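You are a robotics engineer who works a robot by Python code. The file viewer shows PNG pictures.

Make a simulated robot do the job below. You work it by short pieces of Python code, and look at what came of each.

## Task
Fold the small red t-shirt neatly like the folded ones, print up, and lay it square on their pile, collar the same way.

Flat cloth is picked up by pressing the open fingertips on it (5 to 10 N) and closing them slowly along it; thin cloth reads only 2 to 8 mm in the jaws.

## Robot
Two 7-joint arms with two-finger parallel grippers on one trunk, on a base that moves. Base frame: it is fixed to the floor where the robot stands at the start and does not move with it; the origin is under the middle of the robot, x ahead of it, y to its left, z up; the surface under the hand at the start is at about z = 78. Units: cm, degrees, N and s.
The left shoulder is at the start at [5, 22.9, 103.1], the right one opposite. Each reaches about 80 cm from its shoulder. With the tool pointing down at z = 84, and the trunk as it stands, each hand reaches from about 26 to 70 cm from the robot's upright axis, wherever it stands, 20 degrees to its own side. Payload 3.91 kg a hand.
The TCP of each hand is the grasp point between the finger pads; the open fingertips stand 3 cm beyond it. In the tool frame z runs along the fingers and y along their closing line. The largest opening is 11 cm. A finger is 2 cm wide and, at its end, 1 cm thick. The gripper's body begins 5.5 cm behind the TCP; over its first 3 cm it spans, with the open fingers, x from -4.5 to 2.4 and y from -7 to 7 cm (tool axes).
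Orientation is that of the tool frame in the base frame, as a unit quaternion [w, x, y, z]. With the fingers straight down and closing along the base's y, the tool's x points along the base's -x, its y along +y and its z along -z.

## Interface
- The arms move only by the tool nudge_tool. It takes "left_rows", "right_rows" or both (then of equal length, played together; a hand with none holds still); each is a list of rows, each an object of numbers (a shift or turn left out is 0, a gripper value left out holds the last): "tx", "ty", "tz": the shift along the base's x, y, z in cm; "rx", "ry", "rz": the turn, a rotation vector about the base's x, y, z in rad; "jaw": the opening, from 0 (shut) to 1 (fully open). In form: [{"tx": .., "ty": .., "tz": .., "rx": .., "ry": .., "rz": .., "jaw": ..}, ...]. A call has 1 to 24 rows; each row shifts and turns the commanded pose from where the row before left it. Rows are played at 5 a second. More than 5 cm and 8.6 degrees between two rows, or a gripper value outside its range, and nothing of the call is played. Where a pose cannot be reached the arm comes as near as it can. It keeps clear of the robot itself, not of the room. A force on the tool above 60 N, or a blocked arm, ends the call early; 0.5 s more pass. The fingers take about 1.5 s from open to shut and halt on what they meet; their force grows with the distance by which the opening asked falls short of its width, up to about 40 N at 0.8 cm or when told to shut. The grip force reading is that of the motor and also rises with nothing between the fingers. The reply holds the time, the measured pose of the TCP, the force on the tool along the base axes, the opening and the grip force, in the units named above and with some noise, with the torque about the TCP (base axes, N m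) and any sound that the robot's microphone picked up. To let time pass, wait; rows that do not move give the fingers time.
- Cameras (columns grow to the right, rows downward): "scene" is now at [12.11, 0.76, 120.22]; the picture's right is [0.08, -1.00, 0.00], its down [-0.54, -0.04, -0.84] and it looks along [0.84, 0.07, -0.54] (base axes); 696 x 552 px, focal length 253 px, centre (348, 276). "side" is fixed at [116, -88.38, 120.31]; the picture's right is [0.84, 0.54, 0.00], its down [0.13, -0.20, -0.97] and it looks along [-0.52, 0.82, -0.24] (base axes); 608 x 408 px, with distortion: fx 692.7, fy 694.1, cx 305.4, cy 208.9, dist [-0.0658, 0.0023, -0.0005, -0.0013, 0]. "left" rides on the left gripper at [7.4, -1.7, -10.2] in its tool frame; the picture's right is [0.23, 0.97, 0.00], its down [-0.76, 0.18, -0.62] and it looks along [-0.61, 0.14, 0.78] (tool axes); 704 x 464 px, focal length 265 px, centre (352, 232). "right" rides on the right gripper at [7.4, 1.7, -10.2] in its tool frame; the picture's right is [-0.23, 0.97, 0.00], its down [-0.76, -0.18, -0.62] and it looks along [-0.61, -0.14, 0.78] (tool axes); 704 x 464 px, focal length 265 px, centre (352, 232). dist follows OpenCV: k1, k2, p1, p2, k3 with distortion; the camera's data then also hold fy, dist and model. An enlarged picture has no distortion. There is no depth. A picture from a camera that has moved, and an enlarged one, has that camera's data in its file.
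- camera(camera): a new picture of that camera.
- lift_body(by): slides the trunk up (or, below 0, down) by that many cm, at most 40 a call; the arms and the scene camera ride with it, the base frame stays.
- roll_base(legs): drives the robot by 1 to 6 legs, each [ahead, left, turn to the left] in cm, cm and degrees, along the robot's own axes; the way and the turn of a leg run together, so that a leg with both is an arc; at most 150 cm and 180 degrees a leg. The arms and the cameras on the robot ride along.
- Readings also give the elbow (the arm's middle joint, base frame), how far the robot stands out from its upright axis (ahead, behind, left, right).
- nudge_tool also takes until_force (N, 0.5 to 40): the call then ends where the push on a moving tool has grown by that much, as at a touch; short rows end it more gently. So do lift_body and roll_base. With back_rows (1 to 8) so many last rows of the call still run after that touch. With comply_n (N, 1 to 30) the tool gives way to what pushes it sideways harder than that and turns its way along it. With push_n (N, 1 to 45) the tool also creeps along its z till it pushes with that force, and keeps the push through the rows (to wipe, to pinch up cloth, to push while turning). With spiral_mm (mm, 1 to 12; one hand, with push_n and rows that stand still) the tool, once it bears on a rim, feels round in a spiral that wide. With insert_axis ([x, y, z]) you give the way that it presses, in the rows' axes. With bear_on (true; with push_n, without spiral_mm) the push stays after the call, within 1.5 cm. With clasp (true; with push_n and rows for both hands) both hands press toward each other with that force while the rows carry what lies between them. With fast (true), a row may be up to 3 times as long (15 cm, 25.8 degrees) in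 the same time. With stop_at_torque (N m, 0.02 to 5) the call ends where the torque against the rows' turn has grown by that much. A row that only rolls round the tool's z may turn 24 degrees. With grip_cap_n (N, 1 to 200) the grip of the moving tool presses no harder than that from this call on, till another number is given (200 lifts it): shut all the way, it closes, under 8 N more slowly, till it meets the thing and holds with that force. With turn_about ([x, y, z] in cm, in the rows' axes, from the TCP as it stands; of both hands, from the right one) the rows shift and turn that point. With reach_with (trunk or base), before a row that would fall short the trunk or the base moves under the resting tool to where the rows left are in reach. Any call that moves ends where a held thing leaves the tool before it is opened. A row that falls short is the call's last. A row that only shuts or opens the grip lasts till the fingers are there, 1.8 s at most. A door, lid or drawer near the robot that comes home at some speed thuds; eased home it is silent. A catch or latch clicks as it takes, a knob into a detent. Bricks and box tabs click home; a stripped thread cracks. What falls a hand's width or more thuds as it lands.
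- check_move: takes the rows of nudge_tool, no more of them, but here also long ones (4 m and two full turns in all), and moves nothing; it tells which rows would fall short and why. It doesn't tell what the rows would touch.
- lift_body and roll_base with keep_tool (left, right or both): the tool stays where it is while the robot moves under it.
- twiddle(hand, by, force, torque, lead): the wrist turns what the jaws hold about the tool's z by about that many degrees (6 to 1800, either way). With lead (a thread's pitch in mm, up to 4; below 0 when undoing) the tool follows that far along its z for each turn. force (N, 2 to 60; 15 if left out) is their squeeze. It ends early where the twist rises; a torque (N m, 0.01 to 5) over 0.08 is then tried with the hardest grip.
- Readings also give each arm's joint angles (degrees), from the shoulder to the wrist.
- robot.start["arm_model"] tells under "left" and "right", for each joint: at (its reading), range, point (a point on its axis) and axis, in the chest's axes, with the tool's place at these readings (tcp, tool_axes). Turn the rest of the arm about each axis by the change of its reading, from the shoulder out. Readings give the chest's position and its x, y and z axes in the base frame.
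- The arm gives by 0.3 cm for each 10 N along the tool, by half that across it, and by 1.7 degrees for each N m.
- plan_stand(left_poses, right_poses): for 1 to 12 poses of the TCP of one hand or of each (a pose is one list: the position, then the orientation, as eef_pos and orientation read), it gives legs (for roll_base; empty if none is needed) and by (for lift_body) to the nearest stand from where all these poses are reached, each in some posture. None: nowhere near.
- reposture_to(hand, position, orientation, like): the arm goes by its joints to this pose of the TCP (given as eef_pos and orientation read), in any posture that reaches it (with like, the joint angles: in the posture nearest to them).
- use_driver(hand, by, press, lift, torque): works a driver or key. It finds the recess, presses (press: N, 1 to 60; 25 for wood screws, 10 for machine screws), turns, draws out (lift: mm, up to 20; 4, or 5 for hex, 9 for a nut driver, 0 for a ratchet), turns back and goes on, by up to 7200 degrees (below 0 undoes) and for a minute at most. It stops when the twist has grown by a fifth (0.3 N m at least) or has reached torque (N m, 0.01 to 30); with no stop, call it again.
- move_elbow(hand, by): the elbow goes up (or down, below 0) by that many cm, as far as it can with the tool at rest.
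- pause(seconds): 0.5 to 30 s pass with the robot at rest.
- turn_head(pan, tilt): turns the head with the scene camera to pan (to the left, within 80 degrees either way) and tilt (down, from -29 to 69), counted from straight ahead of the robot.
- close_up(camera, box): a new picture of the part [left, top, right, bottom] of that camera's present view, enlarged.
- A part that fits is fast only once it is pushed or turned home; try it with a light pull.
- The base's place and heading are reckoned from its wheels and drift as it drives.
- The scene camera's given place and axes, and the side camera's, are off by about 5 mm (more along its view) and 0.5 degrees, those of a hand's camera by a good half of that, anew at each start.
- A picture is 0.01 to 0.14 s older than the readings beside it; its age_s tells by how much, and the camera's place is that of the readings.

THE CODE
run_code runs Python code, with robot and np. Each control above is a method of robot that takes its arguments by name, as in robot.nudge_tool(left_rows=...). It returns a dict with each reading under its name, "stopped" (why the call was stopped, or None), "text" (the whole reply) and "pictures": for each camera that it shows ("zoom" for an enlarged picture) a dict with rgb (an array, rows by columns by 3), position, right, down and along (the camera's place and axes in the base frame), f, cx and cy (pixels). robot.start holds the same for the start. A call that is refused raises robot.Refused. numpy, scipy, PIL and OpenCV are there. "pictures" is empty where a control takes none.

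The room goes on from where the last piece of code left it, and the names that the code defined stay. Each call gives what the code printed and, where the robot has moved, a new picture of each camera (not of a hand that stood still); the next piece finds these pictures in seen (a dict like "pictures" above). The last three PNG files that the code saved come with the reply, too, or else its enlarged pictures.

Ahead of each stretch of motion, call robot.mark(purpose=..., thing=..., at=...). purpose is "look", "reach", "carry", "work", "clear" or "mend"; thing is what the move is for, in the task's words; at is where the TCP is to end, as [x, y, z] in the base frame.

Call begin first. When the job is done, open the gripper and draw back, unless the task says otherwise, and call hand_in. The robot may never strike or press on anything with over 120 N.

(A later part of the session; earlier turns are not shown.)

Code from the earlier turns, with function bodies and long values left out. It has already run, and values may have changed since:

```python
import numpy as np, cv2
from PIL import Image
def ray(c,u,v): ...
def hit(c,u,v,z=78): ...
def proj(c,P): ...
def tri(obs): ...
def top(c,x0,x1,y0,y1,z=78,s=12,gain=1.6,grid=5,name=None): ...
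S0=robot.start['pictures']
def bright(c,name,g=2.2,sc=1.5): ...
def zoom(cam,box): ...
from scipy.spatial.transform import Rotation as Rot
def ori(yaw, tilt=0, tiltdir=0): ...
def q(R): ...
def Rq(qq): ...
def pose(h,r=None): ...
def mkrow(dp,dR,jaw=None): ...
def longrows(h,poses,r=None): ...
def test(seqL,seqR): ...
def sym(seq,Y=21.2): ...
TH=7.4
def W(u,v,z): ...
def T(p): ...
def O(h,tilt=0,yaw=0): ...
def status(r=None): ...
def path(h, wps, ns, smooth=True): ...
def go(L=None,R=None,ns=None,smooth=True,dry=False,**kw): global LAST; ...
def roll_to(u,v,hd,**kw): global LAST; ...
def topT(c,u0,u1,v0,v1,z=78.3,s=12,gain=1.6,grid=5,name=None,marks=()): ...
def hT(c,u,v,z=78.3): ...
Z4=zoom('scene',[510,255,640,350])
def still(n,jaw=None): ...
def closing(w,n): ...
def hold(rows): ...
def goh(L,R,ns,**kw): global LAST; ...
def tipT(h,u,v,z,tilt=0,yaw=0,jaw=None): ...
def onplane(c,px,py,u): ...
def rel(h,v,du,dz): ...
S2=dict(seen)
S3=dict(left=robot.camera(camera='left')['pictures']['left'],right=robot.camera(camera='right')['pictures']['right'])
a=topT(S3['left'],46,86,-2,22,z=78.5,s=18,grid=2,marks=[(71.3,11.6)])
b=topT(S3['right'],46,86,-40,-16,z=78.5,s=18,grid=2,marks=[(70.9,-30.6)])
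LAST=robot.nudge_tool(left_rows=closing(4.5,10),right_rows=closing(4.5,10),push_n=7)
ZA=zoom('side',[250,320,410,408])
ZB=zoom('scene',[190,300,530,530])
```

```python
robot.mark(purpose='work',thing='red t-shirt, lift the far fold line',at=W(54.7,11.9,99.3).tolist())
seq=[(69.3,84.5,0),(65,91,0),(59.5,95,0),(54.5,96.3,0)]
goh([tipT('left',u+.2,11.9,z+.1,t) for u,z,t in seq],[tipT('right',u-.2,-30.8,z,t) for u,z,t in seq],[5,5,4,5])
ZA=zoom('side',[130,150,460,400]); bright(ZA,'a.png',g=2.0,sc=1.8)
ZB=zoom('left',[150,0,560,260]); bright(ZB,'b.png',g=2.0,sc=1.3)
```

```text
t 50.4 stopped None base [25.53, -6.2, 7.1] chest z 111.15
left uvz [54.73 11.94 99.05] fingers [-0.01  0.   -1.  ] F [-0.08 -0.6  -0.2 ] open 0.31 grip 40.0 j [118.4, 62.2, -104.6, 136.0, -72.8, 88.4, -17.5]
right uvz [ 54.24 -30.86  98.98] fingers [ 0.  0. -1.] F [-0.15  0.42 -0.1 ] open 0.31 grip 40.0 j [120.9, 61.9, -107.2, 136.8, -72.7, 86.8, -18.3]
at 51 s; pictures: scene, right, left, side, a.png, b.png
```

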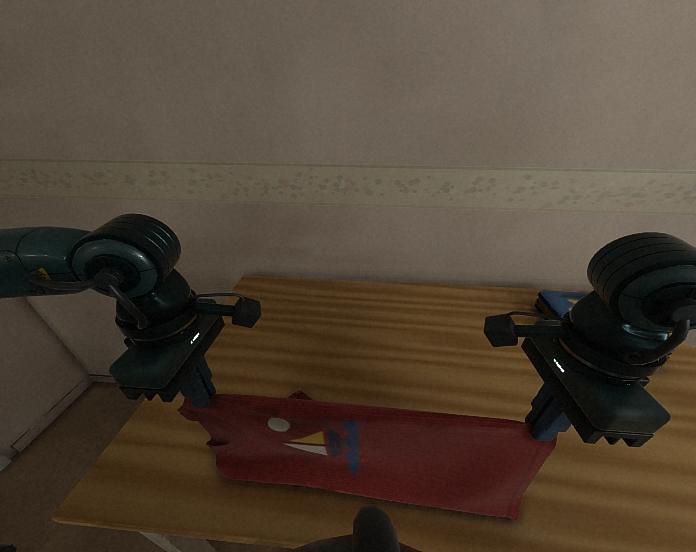

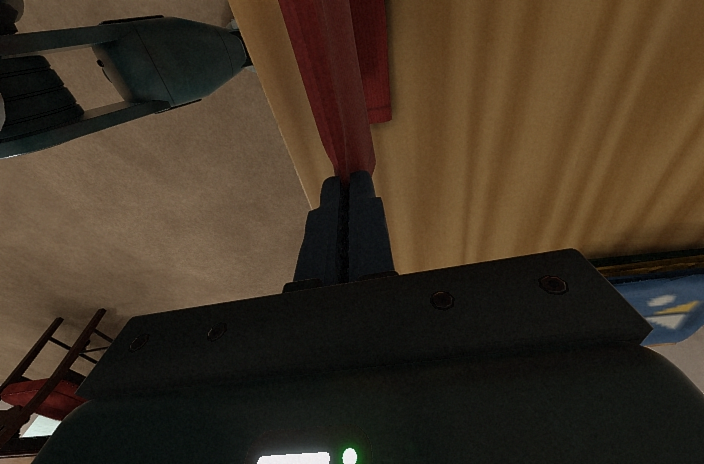

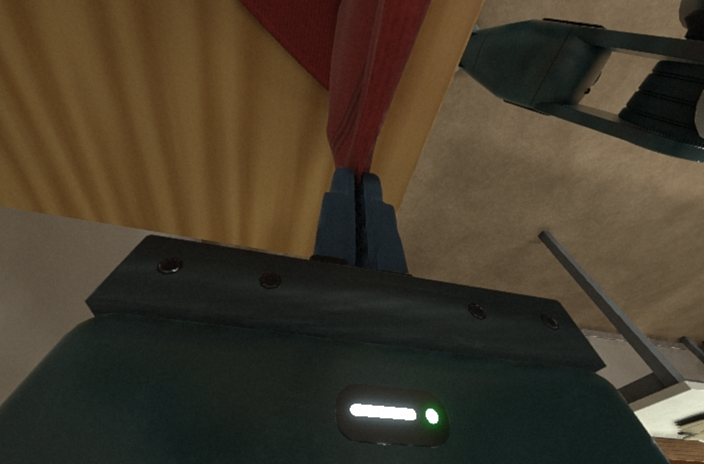

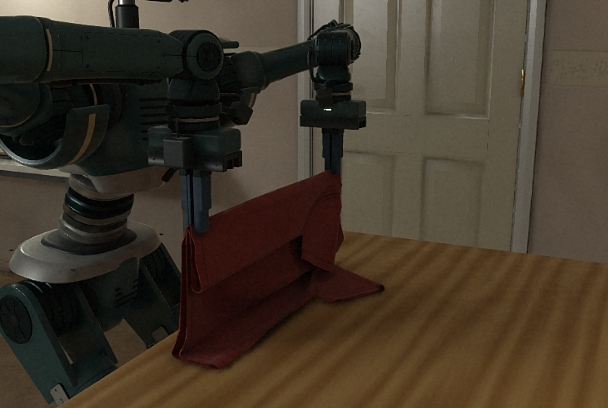

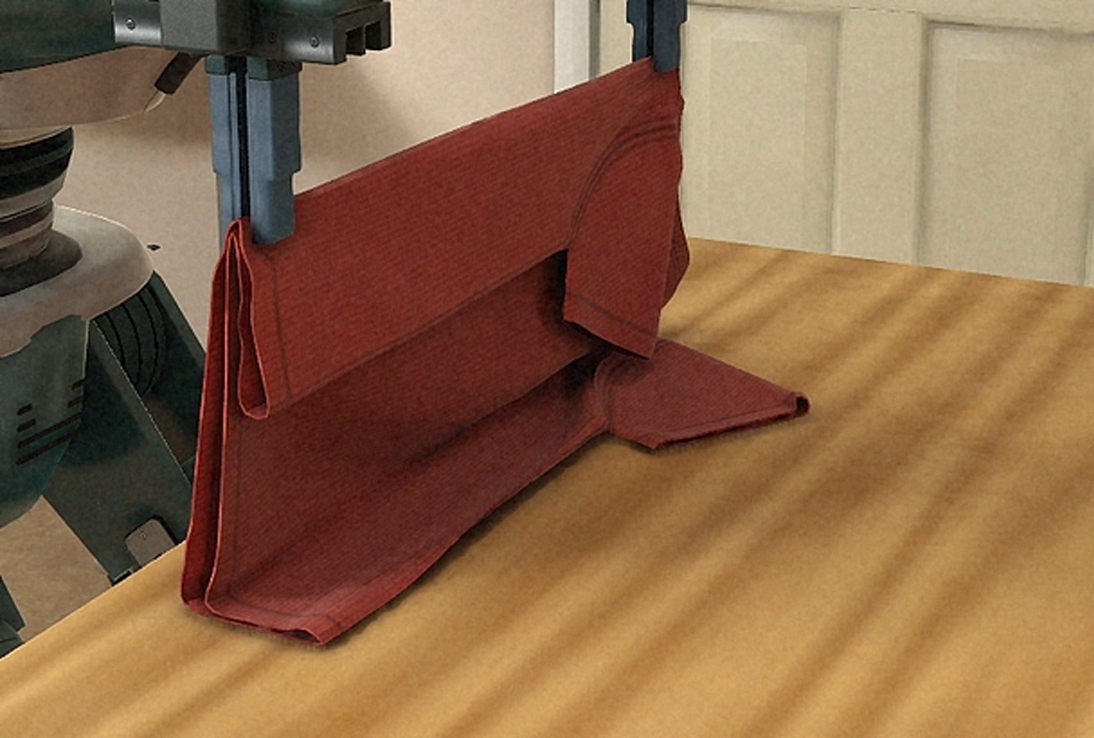

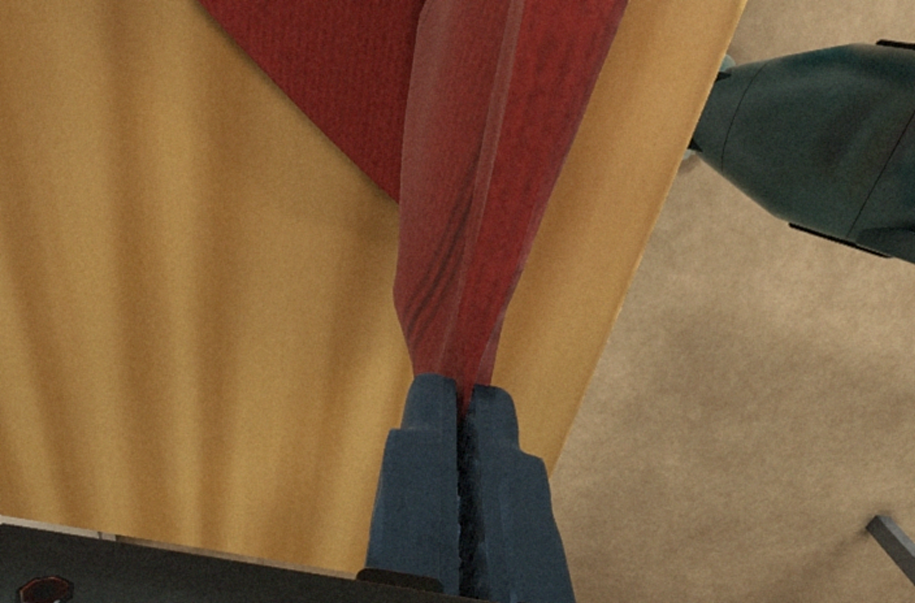

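```python
print('near sleeve tip',hT(ZA,805/1.8,402/1.8,78.8),'near flap hem',hT(ZA,325/1.8,640/1.8,78.5),'fold',hT(ZA,190/1.8,610/1.8,78.5))
robot.mark(purpose='work',thing='red t-shirt, lay the far side under',at=tipT('left',71,11.9,79.6,-30)[0].tolist())
seq=[(57.2,94.2,-8),(60,91.4,-18),(63.6,87.6,-27)]
goh([tipT('left',u+.2,11.9,z+.1,t) for u,z,t in seq],[tipT('right',u-.2,-30.8,z,t) for u,z,t in seq],[4,4,5])
ZA=zoom('side',[150,190,450,408]); bright(ZA,'a.png',g=2.0,sc=1.8)
```

```text
near sleeve tip [67.91  4.59 78.8 ] near flap hem [ 58.26 -32.56  78.5 ] fold [ 51.07 -32.67  78.5 ]
t 54.1 stopped None base [25.53, -6.2, 7.1] chest z 111.14
left uvz [65.19 11.89 90.38] fingers [-0.45 -0.   -0.89] F [-0.3  -0.77 -0.1 ] open 0.31 grip 39.7 j [100.3, 42.1, -111.4, 93.6, -62.9, 93.1, -42.3]
right uvz [ 64.76 -30.76  90.24] fingers [-0.45 -0.01 -0.89] F [ 0.1  -0.01 -0.4 ] open 0.31 grip 40.1 j [101.6, 41.0, -113.4, 94.0, -62.2, 92.1, -42.9]
at 54 s; pictures: scene, right, left, side, a.png
```

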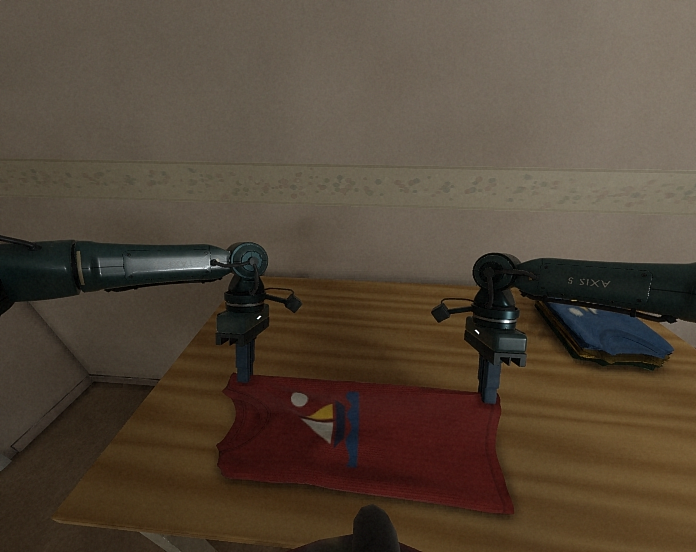

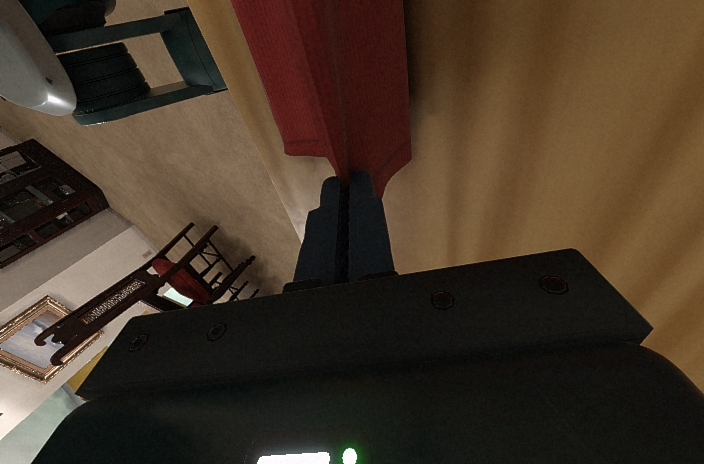

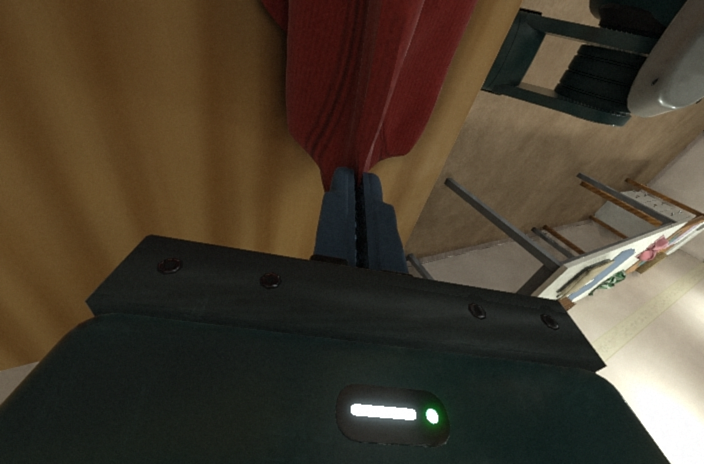

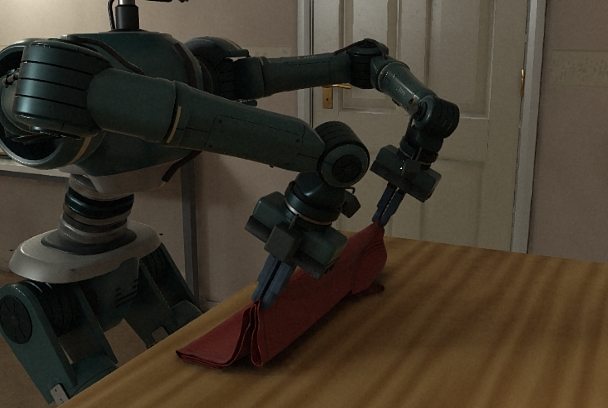

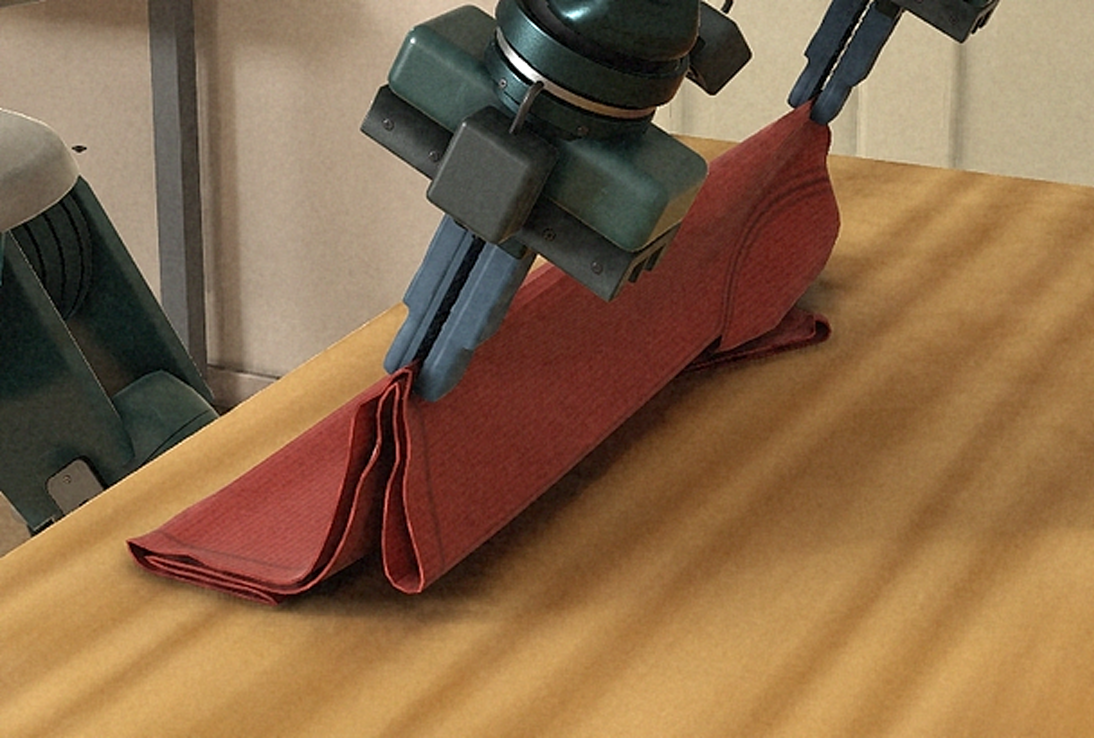

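```python
def onv(c,px,py,v):
    p,d=ray(c,px,py); p=T(p); d=T(d); return p+d*(v-p[1])/d[1]
for n,(a,b) in dict(top=(408,372),flaptip=(405,593),outer=(404,470),inner=(383,520),nearflap=(278,603),fold=(130,545),panelcorner=(305,588)).items(): print(n,onv(ZA,a/1.8,b/1.8,-32.6))
```

```text
top [ 64.34 -32.6   88.89]
flaptip [ 64.04 -32.6   79.99]
outer [ 64.1  -32.6   84.98]
inner [ 63.16 -32.6   82.78]
nearflap [ 58.39 -32.6   78.35]
fold [ 51.51 -32.6   79.39]
panelcorner [ 59.64 -32.6   79.25]
at 54 s; pictures: none, as the robot has not moved
```

```python
seq=[(64.4,86.1,-29),(67.3,83.7,-30),(69.7,81.3,-30),(71.2,79.6,-30)]
goh([tipT('left',u+.1,11.9,z+.2,t) for u,z,t in seq],[tipT('right',u-.1,-30.8,z,t) for u,z,t in seq],[2,4,4,4])
ZA=zoom('side',[150,220,450,408]); bright(ZA,'a.png',g=2.0,sc=1.8)
ZB=zoom('scene',[190,300,530,530]); topT(ZB,42,85,-40,25,z=79.3,s=14,name='b.png')
```

```text
t 59.9 stopped None base [25.53, -6.2, 7.1] chest z 111.14
left uvz [72.77 11.9  82.39] fingers [-0.5   0.   -0.87] F [-0.2  -0.78  0.7 ] open 0.31 grip 40.5 j [87.8, 27.1, -111.8, 61.8, -64.5, 94.6, -58.7]
right uvz [ 72.61 -30.81  82.13] fingers [-0.5  -0.   -0.87] F [ 0.4  -0.05 -0.1 ] open 0.31 grip 40.1 j [88.2, 26.1, -113.4, 61.2, -63.4, 93.7, -59.4]
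at 60 s; pictures: scene, right, left, side, a.png, b.png
```

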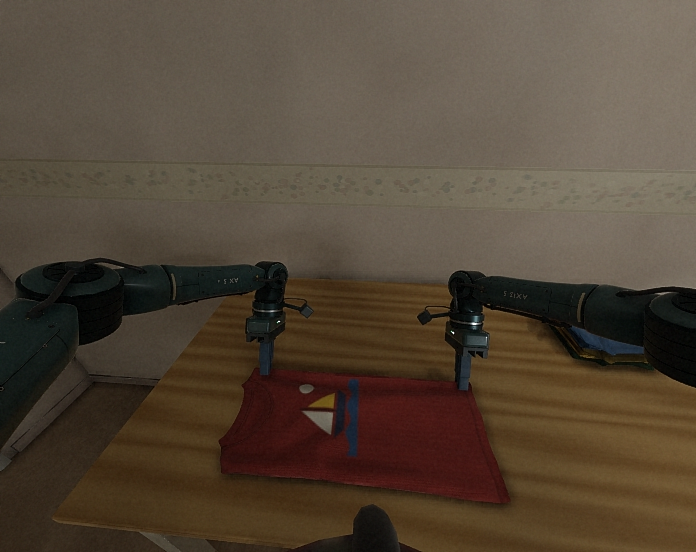

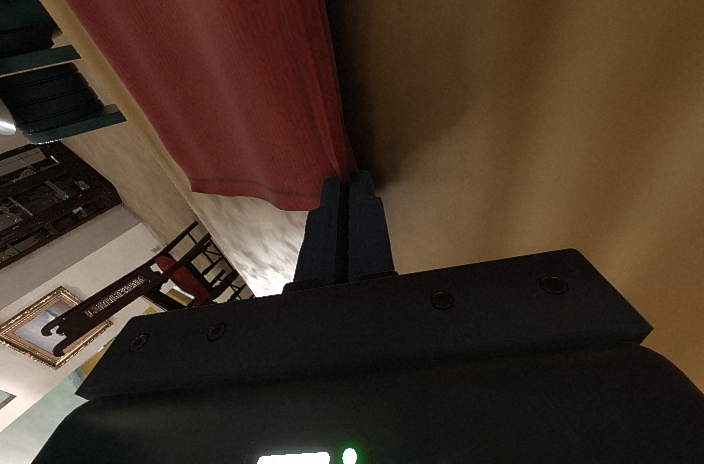

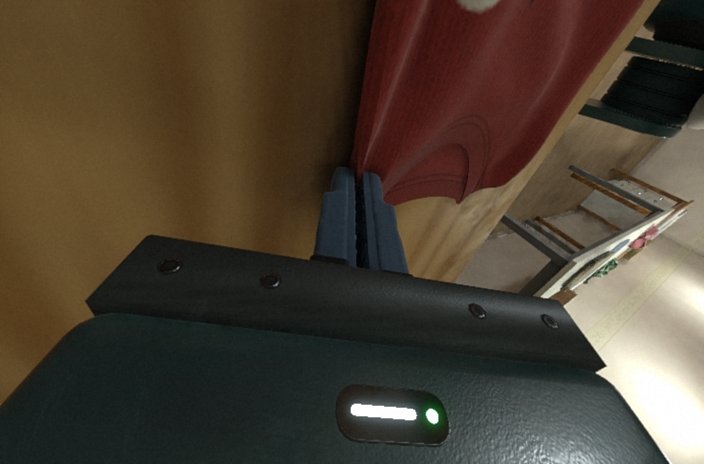

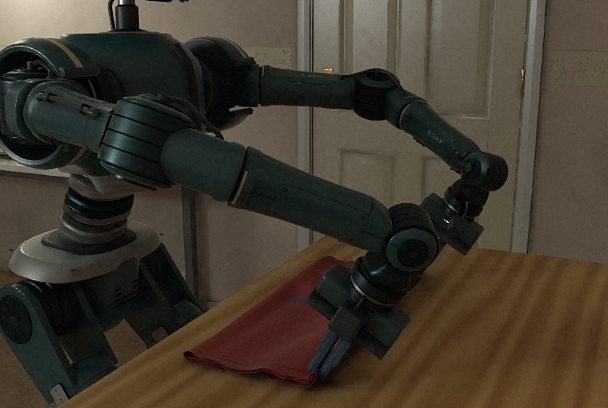

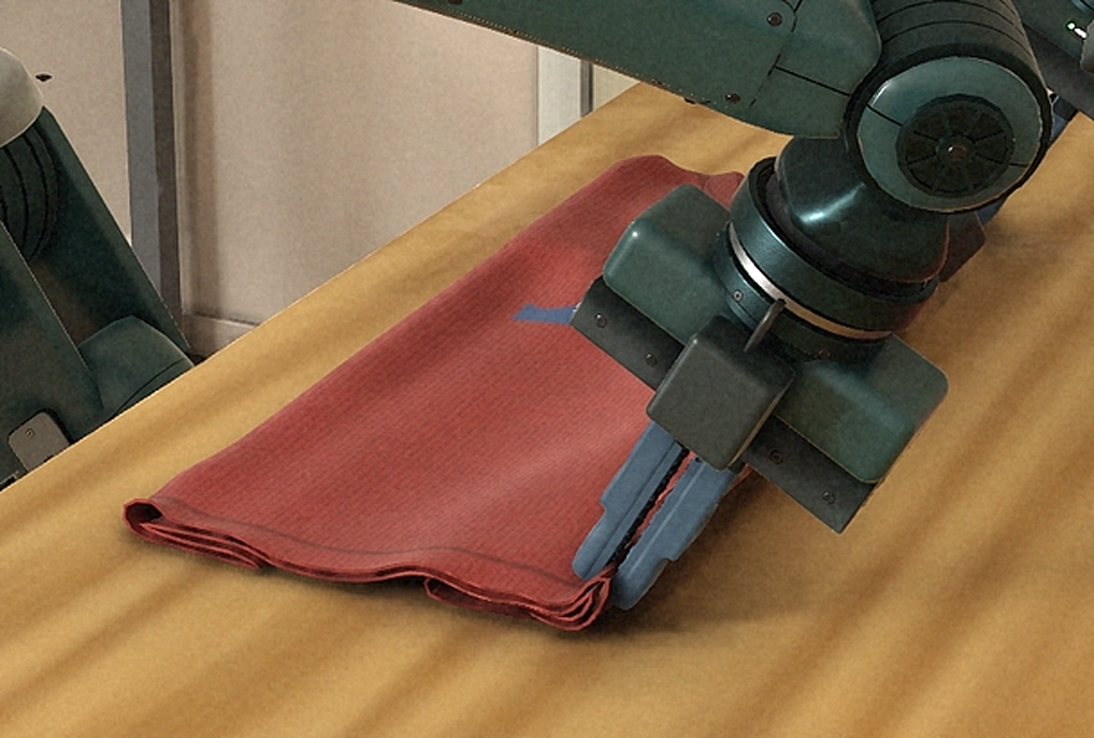

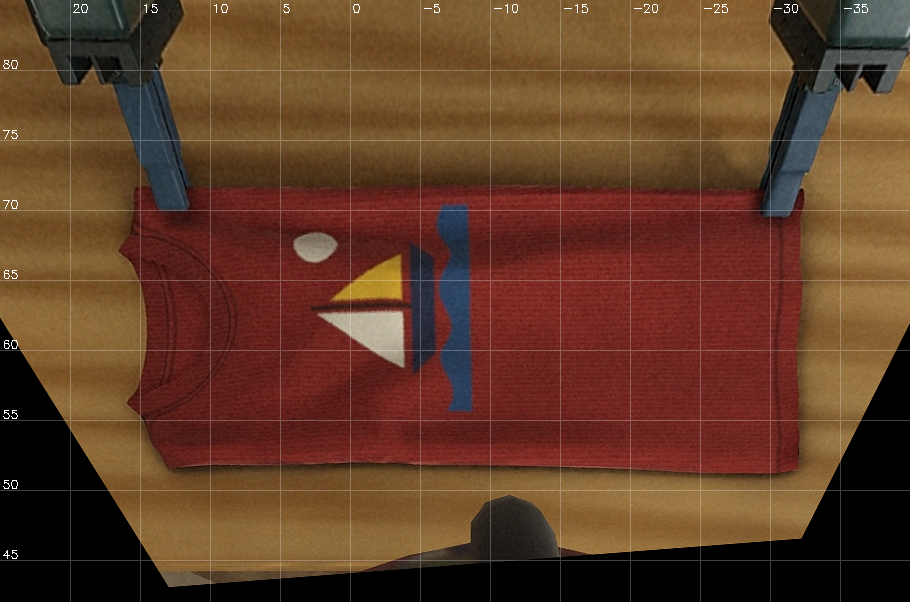

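```python
sc=S0['scene']
print('right leg foot',hT(sc,570,481,0),'left leg foot',hT(sc,254,501,0))
for z in (70,74): print('right leg top',hT(sc,682,364,z),'left',hT(sc,202,379,z))
print('table right edge',hT(Z4,940/2,292/2,78.2),hT(Z4,1392/2,618/2,78.2))
def OB(yaw,lean=0,leandir=0,tilt=0):
    # yaw relative to table; lean: fingers toward table azimuth leandir; tilt: fingers toward +u
    R=ori(TH+yaw,lean,TH+leandir); a=np.radians(TH)
    return Rot.from_rotvec(np.array([np.sin(a),-np.cos(a),0])*np.radians(tilt))*R
def tp(u,v,z,R,jaw=None): return (W(u,v,z)-3*R.apply([0,0,1]),R,jaw)
for lean in (0,5):
    L=[tipT('left',73,11.9,82.7,-27)[:2],tp(72,4,90,OB(130))[:2],tp(70.7,-8.5,86,OB(180,lean,180))[:2],tp(70.7,-8.5,78.6,OB(180,lean,180))[:2],tp(70.7,-8.5,106,OB(180,lean,180))[:2],tp(66,-0.7,112,OB(270,lean,270))[:2]]
    R=[tipT('right',73,-30.8,82.7,-27)[:2],tp(62,-22,90,OB(-130))[:2],tp(54,-8.5,86,OB(180,lean,0))[:2],tp(54,-8.5,78.6,OB(180,lean,0))[:2],tp(54,-8.5,106,OB(180,lean,0))[:2],tp(66,-17.4,112,OB(270,lean,90))[:2]]
    print('lean',lean); test(L,R)
for tilt in (10,20,30,40):
    l=tp(101,-61.6,87,OB(270,5,270,tilt)); r=tp(101,-78.3,87,OB(270,5,90,tilt))
    rr=robot.plan_stand(left_poses=[list(l[0])+q(l[1])],right_poses=[list(r[0])+q(r[1])]); print(tilt,rr['text'])
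ZR=zoom('right',[0,0,260,200]); bright(ZR,'a.png',g=2.5,sc=1.3)
ZL=zoom('left',[444,0,704,200]); bright(ZL,'b.png',g=2.0,sc=1.3)
```

```text
right leg foot [ 47.31 -88.72   0.  ] left leg foot [46.88 32.24  0.  ]
right leg top [ 47.5  -81.87  70.  ] left [48.66 30.27 70.  ]
right leg top [ 44.68 -75.41  74.  ] left [45.75 27.79 74.  ]
table right edge [107.21 -92.28  78.2 ] [ 90.38 -92.48  78.2 ]
lean 0
every row is in reach
lean 5
every row is in reach
10 legs: [[60.0, -105.0, 0.0], [0.0, 0.0, 60.0]]
by: -10.0
20 legs: [[60.0, -105.0, 0.0], [0.0, 0.0, 60.0]]
by: -10.0
30 legs: [[60.0, -105.0, 0.0], [0.0, 0.0, 60.0]]
by: -10.0
40 legs: [[7.5, -52.5, 0.0]]
by: -10.0
at 60 s; pictures: scene, side, a.png, b.png
```

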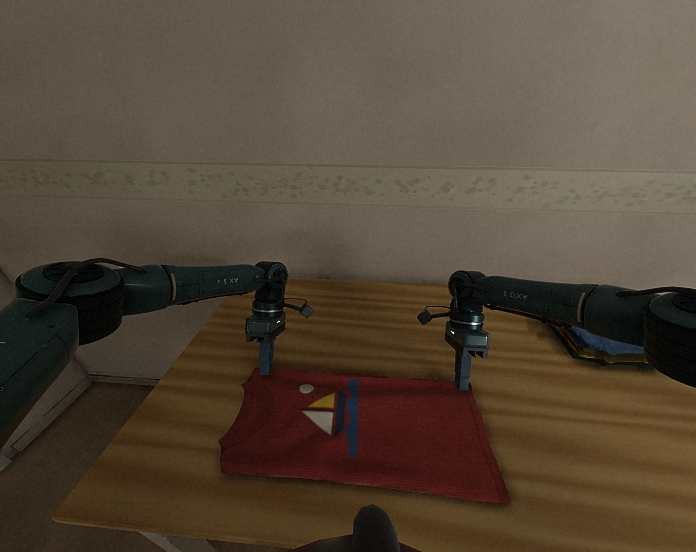

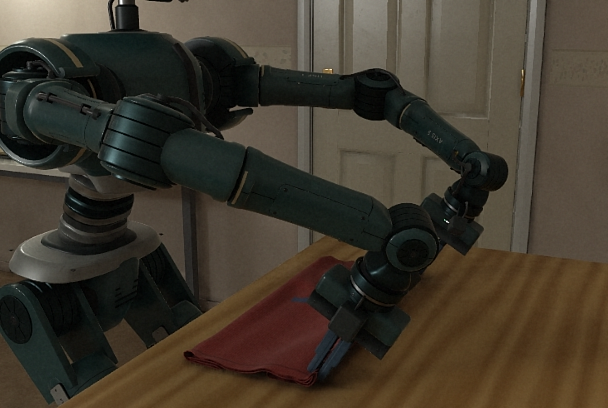

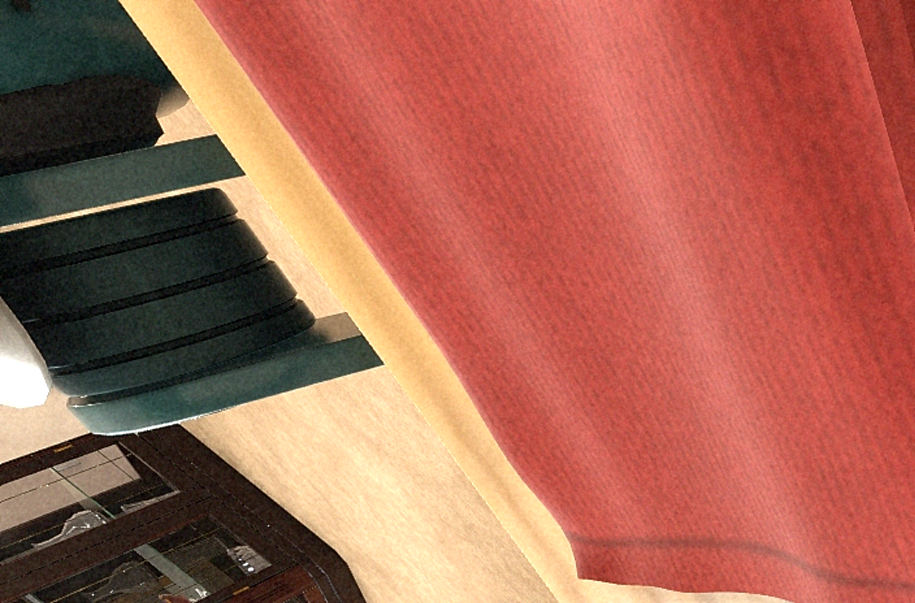

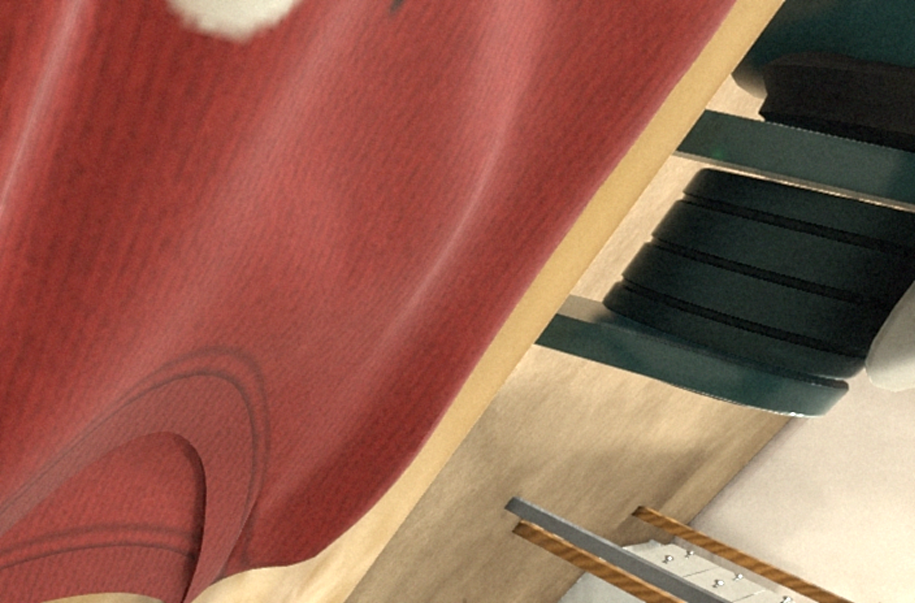

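```python
def emu(ps,u1,v1,hd1,dz=0):
    x0,y0,h0=LAST['robot x, y, heading']; b1=W(u1,v1,0); Rz=Rot.from_euler('z',h0-hd1,degrees=True)
    return [(Rz.apply(np.array(p)-b1)+np.array([x0,y0,-dz]),Rz*R) for p,R in ps]
lean=3
preL=[tipT('left',73,11.9,82.7,-27)[:2],tp(72,4,90,OB(130))[:2],tp(70.7,-8.5,86,OB(180,lean,180))[:2],tp(70.7,-8.5,106,OB(180,lean,180))[:2],tp(66,-0.7,112,OB(270,lean,270))[:2]]
preR=[tipT('right',73,-30.8,82.7,-27)[:2],tp(62,-22,90,OB(-130))[:2],tp(54,-8.5,86,OB(180,lean,0))[:2],tp(54,-8.5,106,OB(180,lean,0))[:2],tp(66,-17.4,112,OB(270,lean,90))[:2]]
for (u1,v1,hd) in ((32,-61.6,TH-6),):
  for dz in (0,-4):
    for tilt in (10,15,20,25):
        L=[tp(u,-61.6,z,OB(270,lean,270,t))[:2] for u,z,t in ((79,110,0),(90,98,8),(101,87,tilt),(102,90,tilt+3))]
        R=[tp(u,-78.3,z,OB(270,lean,90,t))[:2] for u,z,t in ((79,110,0),(90,98,8),(101,87,tilt),(102,90,tilt+3))]
        print(dz,tilt); test(preL+emu(L,u1,v1,hd,dz),preR+emu(R,u1,v1,hd,dz))
```

```text
0 10
left hand would fall short: row 8, 9 (row 8: the arm is stretched; short by 1.3 cm and 0.0 degrees; no clear posture reaches the last pose from here; it does with the base 10.0 cm ahead and 0.0 to the left; it does with the tool turned by [6.0, -29.0, 2.0] degrees about the base axes; with reach_with the robot looks for a place from which the rows are in reach)
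right hand would fall short: row 8, 9 (row 8: the arm is stretched; short by 3.2 cm and 0.0 degrees; no clear posture reaches the last pose from here; it does with the base 10.0 cm ahead and 0.0 to the left; it does with the tool turned by [7.0, -29.0, -2.0] degrees about the base axes; with reach_with the robot looks for a place from which the rows are in reach)
0 15
right hand would fall short: row 8 (row 8: joint 4 at its end (1 is at the shoulder); short by 0.6 cm and 0.0 degrees; no clear posture reaches the last pose from here; it does with the base 10.0 cm ahead and 0.0 to the left; it does with the tool turned by [25.0, -16.0, 5.0] degrees about the base axes; with reach_with the robot looks for a place from which the rows are in reach)
0 20
every row is in reach
0 25
every row is in reach
-4 10
left hand would fall short: row 8, 9 (row 8: the arm is stretched; short by 1.3 cm and 0.0 degrees; no clear posture reaches the last pose from here; it does with the base 10.0 cm ahead and 0.0 to the left; it does with the tool turned by [6.0, -29.0, 2.0] degrees about the base axes; with reach_with the robot looks for a place from which the rows are in reach)
right hand would fall short: row 8, 9 (row 8: the arm is stretched; short by 3.4 cm and 0.0 degrees; no clear posture reaches the last pose from here; it does with the base 10.0 cm ahead and 0.0 to the left; it does with the tool turned by [7.0, -29.0, -2.0] degrees about the base axes; with reach_with the robot looks for a place from which the rows are in reach)
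-4 15
right hand would fall short: row 8, 9 (row 8: the arm is stretched; short by 0.5 cm and 0.0 degrees; no clear posture reaches the last pose from here; it does with the base 10.0 cm ahead and 0.0 to the left; it does with the tool turned by [4.0, -15.0, -1.0] degrees about the base axes; with reach_with the robot looks for a place from which the rows are in reach)
-4 20
every row is in reach
-4 25
every row is in reach
at 60 s; pictures: scene, side
```

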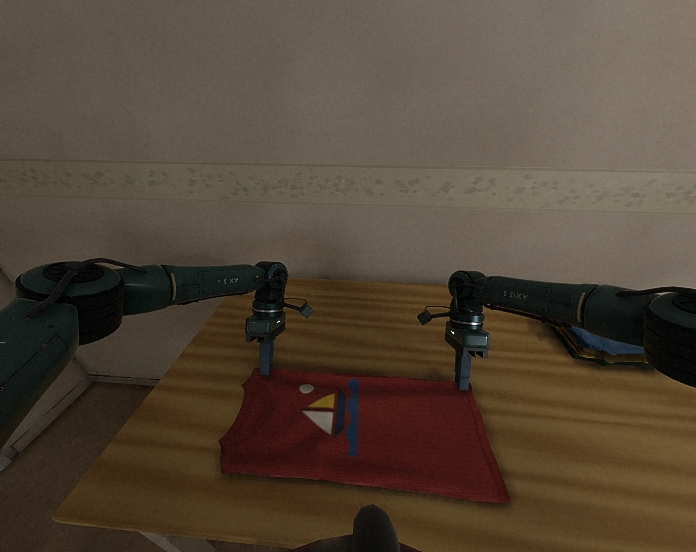

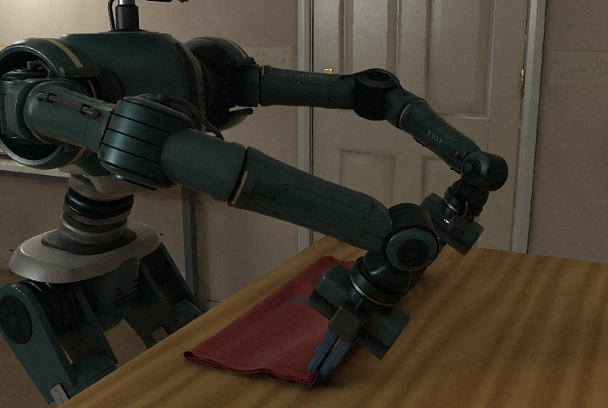

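```python
robot.mark(purpose='clear',thing='red t-shirt, far fold',at=W(74,11.9,86).tolist())
go([tipT('left',71.7,11.9,80.1,-30,jaw=2.6),tipT('left',73.4,11.9,83.2,-27,jaw=3.0)],
   [tipT('right',71.5,-30.8,79.9,-30,jaw=2.6),tipT('right',73.2,-30.8,83.0,-27,jaw=3.0)],[4,4])
robot.mark(purpose='reach',thing='red t-shirt, middle fold line',at=W(70.6,-8.5,81.6).tolist())
go([tp(72.5,5,88.5,OB(125,0,0,-10),4.5),tp(70.7,-8.5,86,OB(180,3,180),6.0)],
   [tp(66,-24,88.5,OB(-125,0,0,-10),4.5),tp(54.2,-8.5,86,OB(180,3,0),6.0)],[7,9])
S4=dict(left=robot.camera(camera='left')['pictures']['left'],right=robot.camera(camera='right')['pictures']['right'])
a=topT(S4['left'],46,80,-36,20,z=79.4,s=14,grid=2,marks=[(70.7,-8.5)])
b=topT(S4['right'],46,66,-36,20,z=79.4,s=14,grid=2,marks=[(54.2,-8.5)])
Image.fromarray(np.vstack([a,b])).save('a.png')
ZB=zoom('scene',[190,300,530,530]); topT(ZB,42,85,-40,25,z=79.3,s=14,name='b.png')
ZA=zoom('side',[150,220,450,408]); bright(ZA,'c.png',g=2.0,sc=1.8)
```

```text
t 62.3 stopped None base [25.53, -6.2, 7.1] chest z 111.14
left uvz [74.74 11.87 85.91] fingers [-0.46 -0.   -0.89] F [-0.11 -0.09  0.1 ] open 2.86 grip 0.0 j [91.1, 26.6, -110.3, 60.1, -64.8, 96.7, -59.2]
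right uvz [ 74.59 -30.83  85.75] fingers [-0.46  0.   -0.89] F [ 0.39 -0.86 -0.1 ] open 2.89 grip 0.1 j [91.6, 25.6, -111.8, 59.5, -63.5, 96.1, -60.1]
t 66.2 stopped None base [25.53, -6.21, 7.1] chest z 111.08
left uvz [70.88 -8.48 88.94] fingers [-0.05  0.01 -1.  ] F [-0.11 -0.09  0.  ] open 5.85 grip 0.1 j [105.4, 9.4, -117.0, 83.7, -68.1, 69.9, 66.2]
right uvz [53.99 -8.46 88.96] fingers [ 0.05 -0.01 -1.  ] F [-0.03 -0.2   0.  ] open 5.98 grip 0.0 j [116.1, 5.1, -117.3, 119.9, -80.1, 58.1, 105.8]
at 66 s; pictures: scene, right, left, side, a.png, b.png, c.png
```

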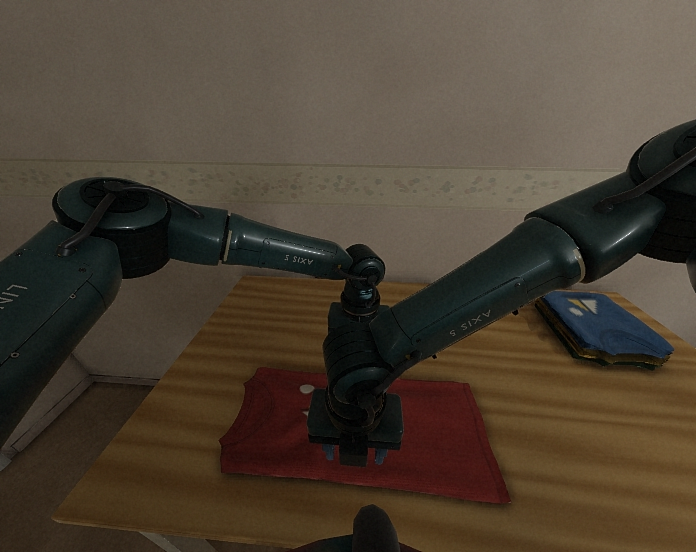

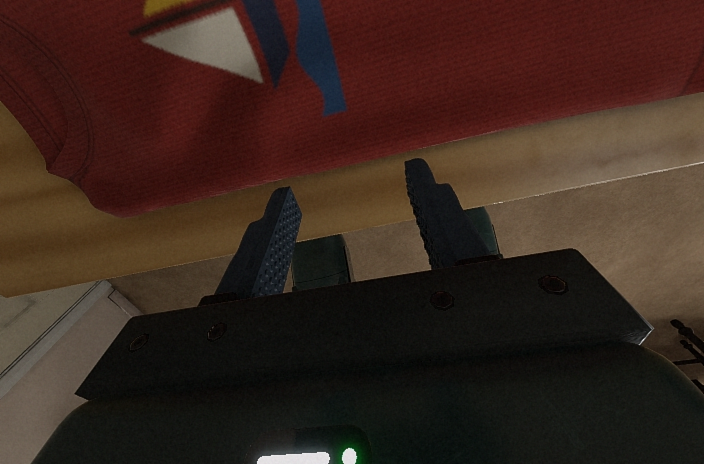

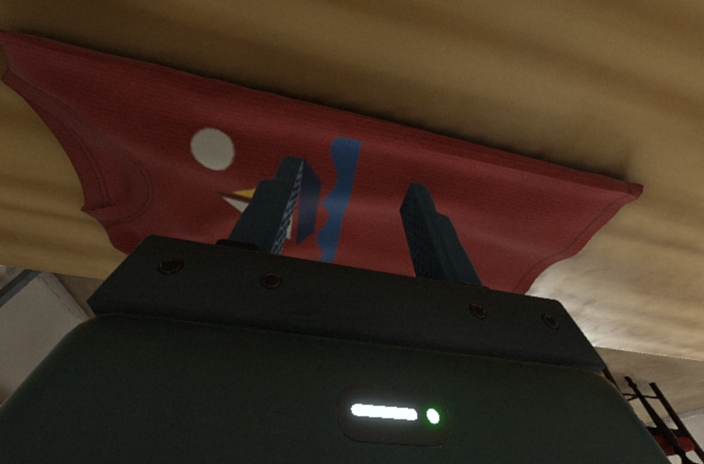

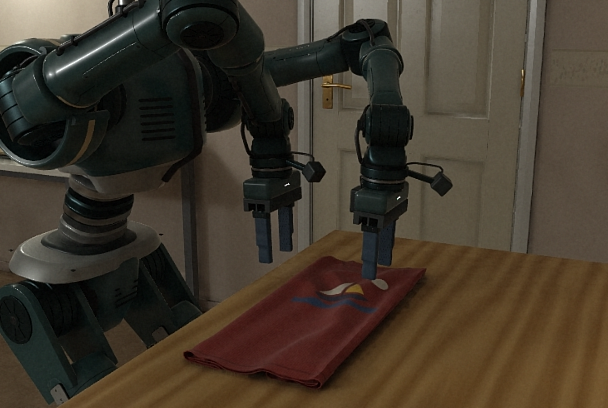

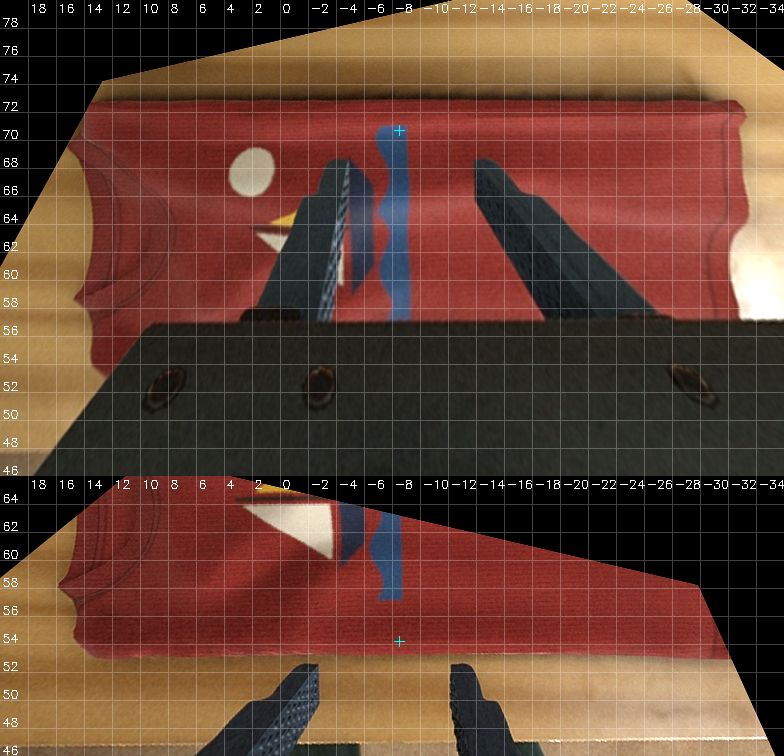

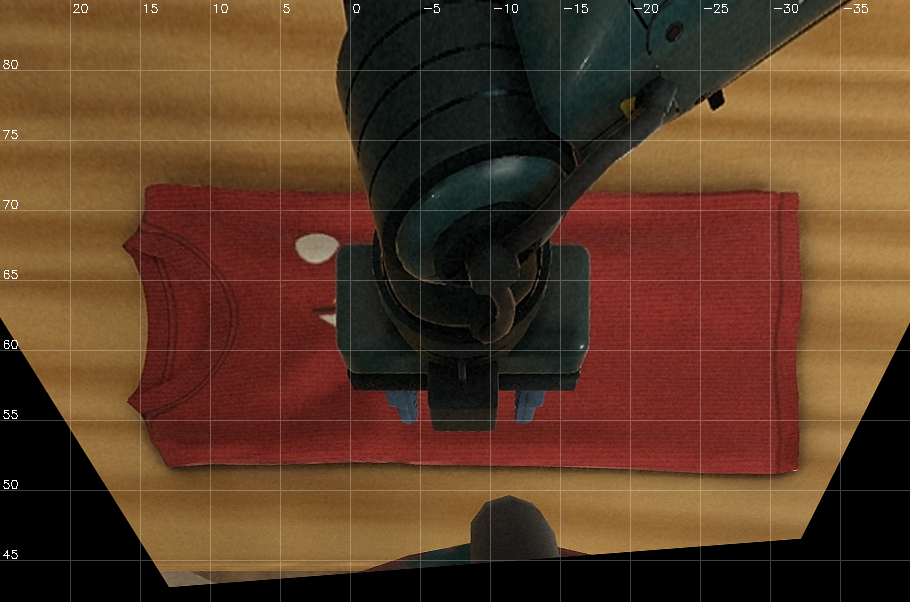

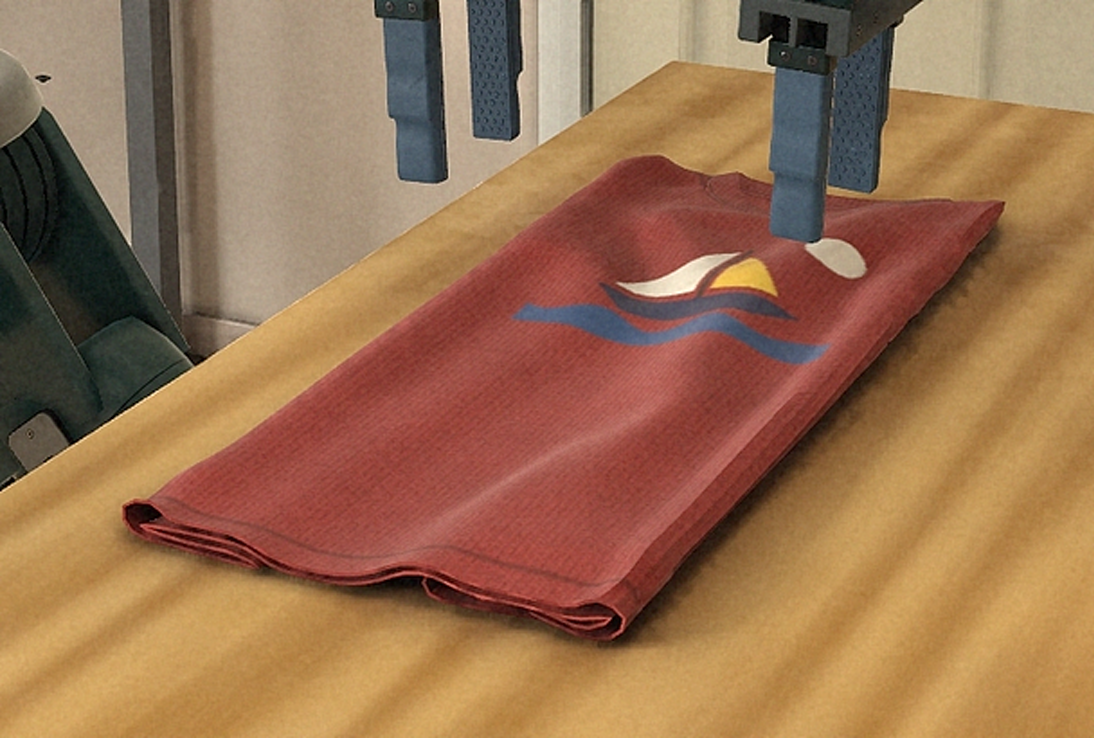

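```python
go([tp(70.5,-8.9,79.6,OB(180,2,180))],[tp(55.4,-8.8,79.6,OB(180,2,0))],[5])
LAST=robot.nudge_tool(left_rows=still(6),right_rows=still(6),push_n=8); status()
robot.mark(purpose='work',thing='red t-shirt, pinch the middle fold line',at=W(70.5,-8.9,81.6).tolist())
LAST=robot.nudge_tool(left_rows=closing(5.9,12),right_rows=closing(5.9,12),push_n=8); status()
ZA=zoom('side',[250,250,430,380]); bright(ZA,'a.png',g=2.2,sc=1.8)
ZB=zoom('left',[230,90,490,260]); bright(ZB,'b.png',g=2.2,sc=1.2)
ZC=zoom('right',[230,90,490,260]); bright(ZC,'c.png',g=2.2,sc=1.2)
```

```text
t 67.7 stopped None base [25.53, -6.2, 7.1] chest z 111.12
left uvz [70.64 -8.89 82.59] fingers [-0.03  0.   -1.  ] F [-0.57  0.28  0.1 ] open 5.85 grip 0.0 j [99.7, 6.9, -121.6, 82.3, -72.6, 62.5, 68.0]
right uvz [55.38 -8.86 82.57] fingers [ 0.03  0.   -1.  ] F [ 0.15 -0.42  0.2 ] open 5.98 grip 0.1 j [108.1, 3.1, -124.6, 115.2, -88.4, 53.1, 106.1]
t 69.1 stopped None base [25.53, -6.21, 7.1] chest z 111.13
left uvz [70.59 -8.89 81.69] fingers [-0.03  0.   -1.  ] F [0.08 0.6  6.1 ] open 5.85 grip 0.1 j [98.6, 6.6, -122.1, 81.7, -73.3, 61.7, 68.0]
right uvz [55.35 -8.81 81.47] fingers [ 0.04  0.   -1.  ] F [-1.21 -2.36 10.4 ] open 5.98 grip 0.1 j [106.6, 2.4, -125.6, 114.3, -90.0, 52.3, 106.8]
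t 78.0 stopped None base [25.53, -6.2, 7.1] chest z 111.11
left uvz [70.68 -8.88 81.7 ] fingers [-0.04 -0.   -1.  ] F [-0.68  1.    8.2 ] open 0.78 grip 13.4 j [98.5, 6.7, -121.9, 81.5, -73.1, 61.9, 67.9]
right uvz [55.35 -8.71 81.51] fingers [ 0.04  0.01 -1.  ] F [0.12 0.19 7.8 ] open 0.78 grip 15.6 j [106.6, 2.6, -125.5, 114.5, -90.3, 52.2, 106.9]
at 78 s; pictures: scene, right, left, side, a.png, b.png, c.png
```

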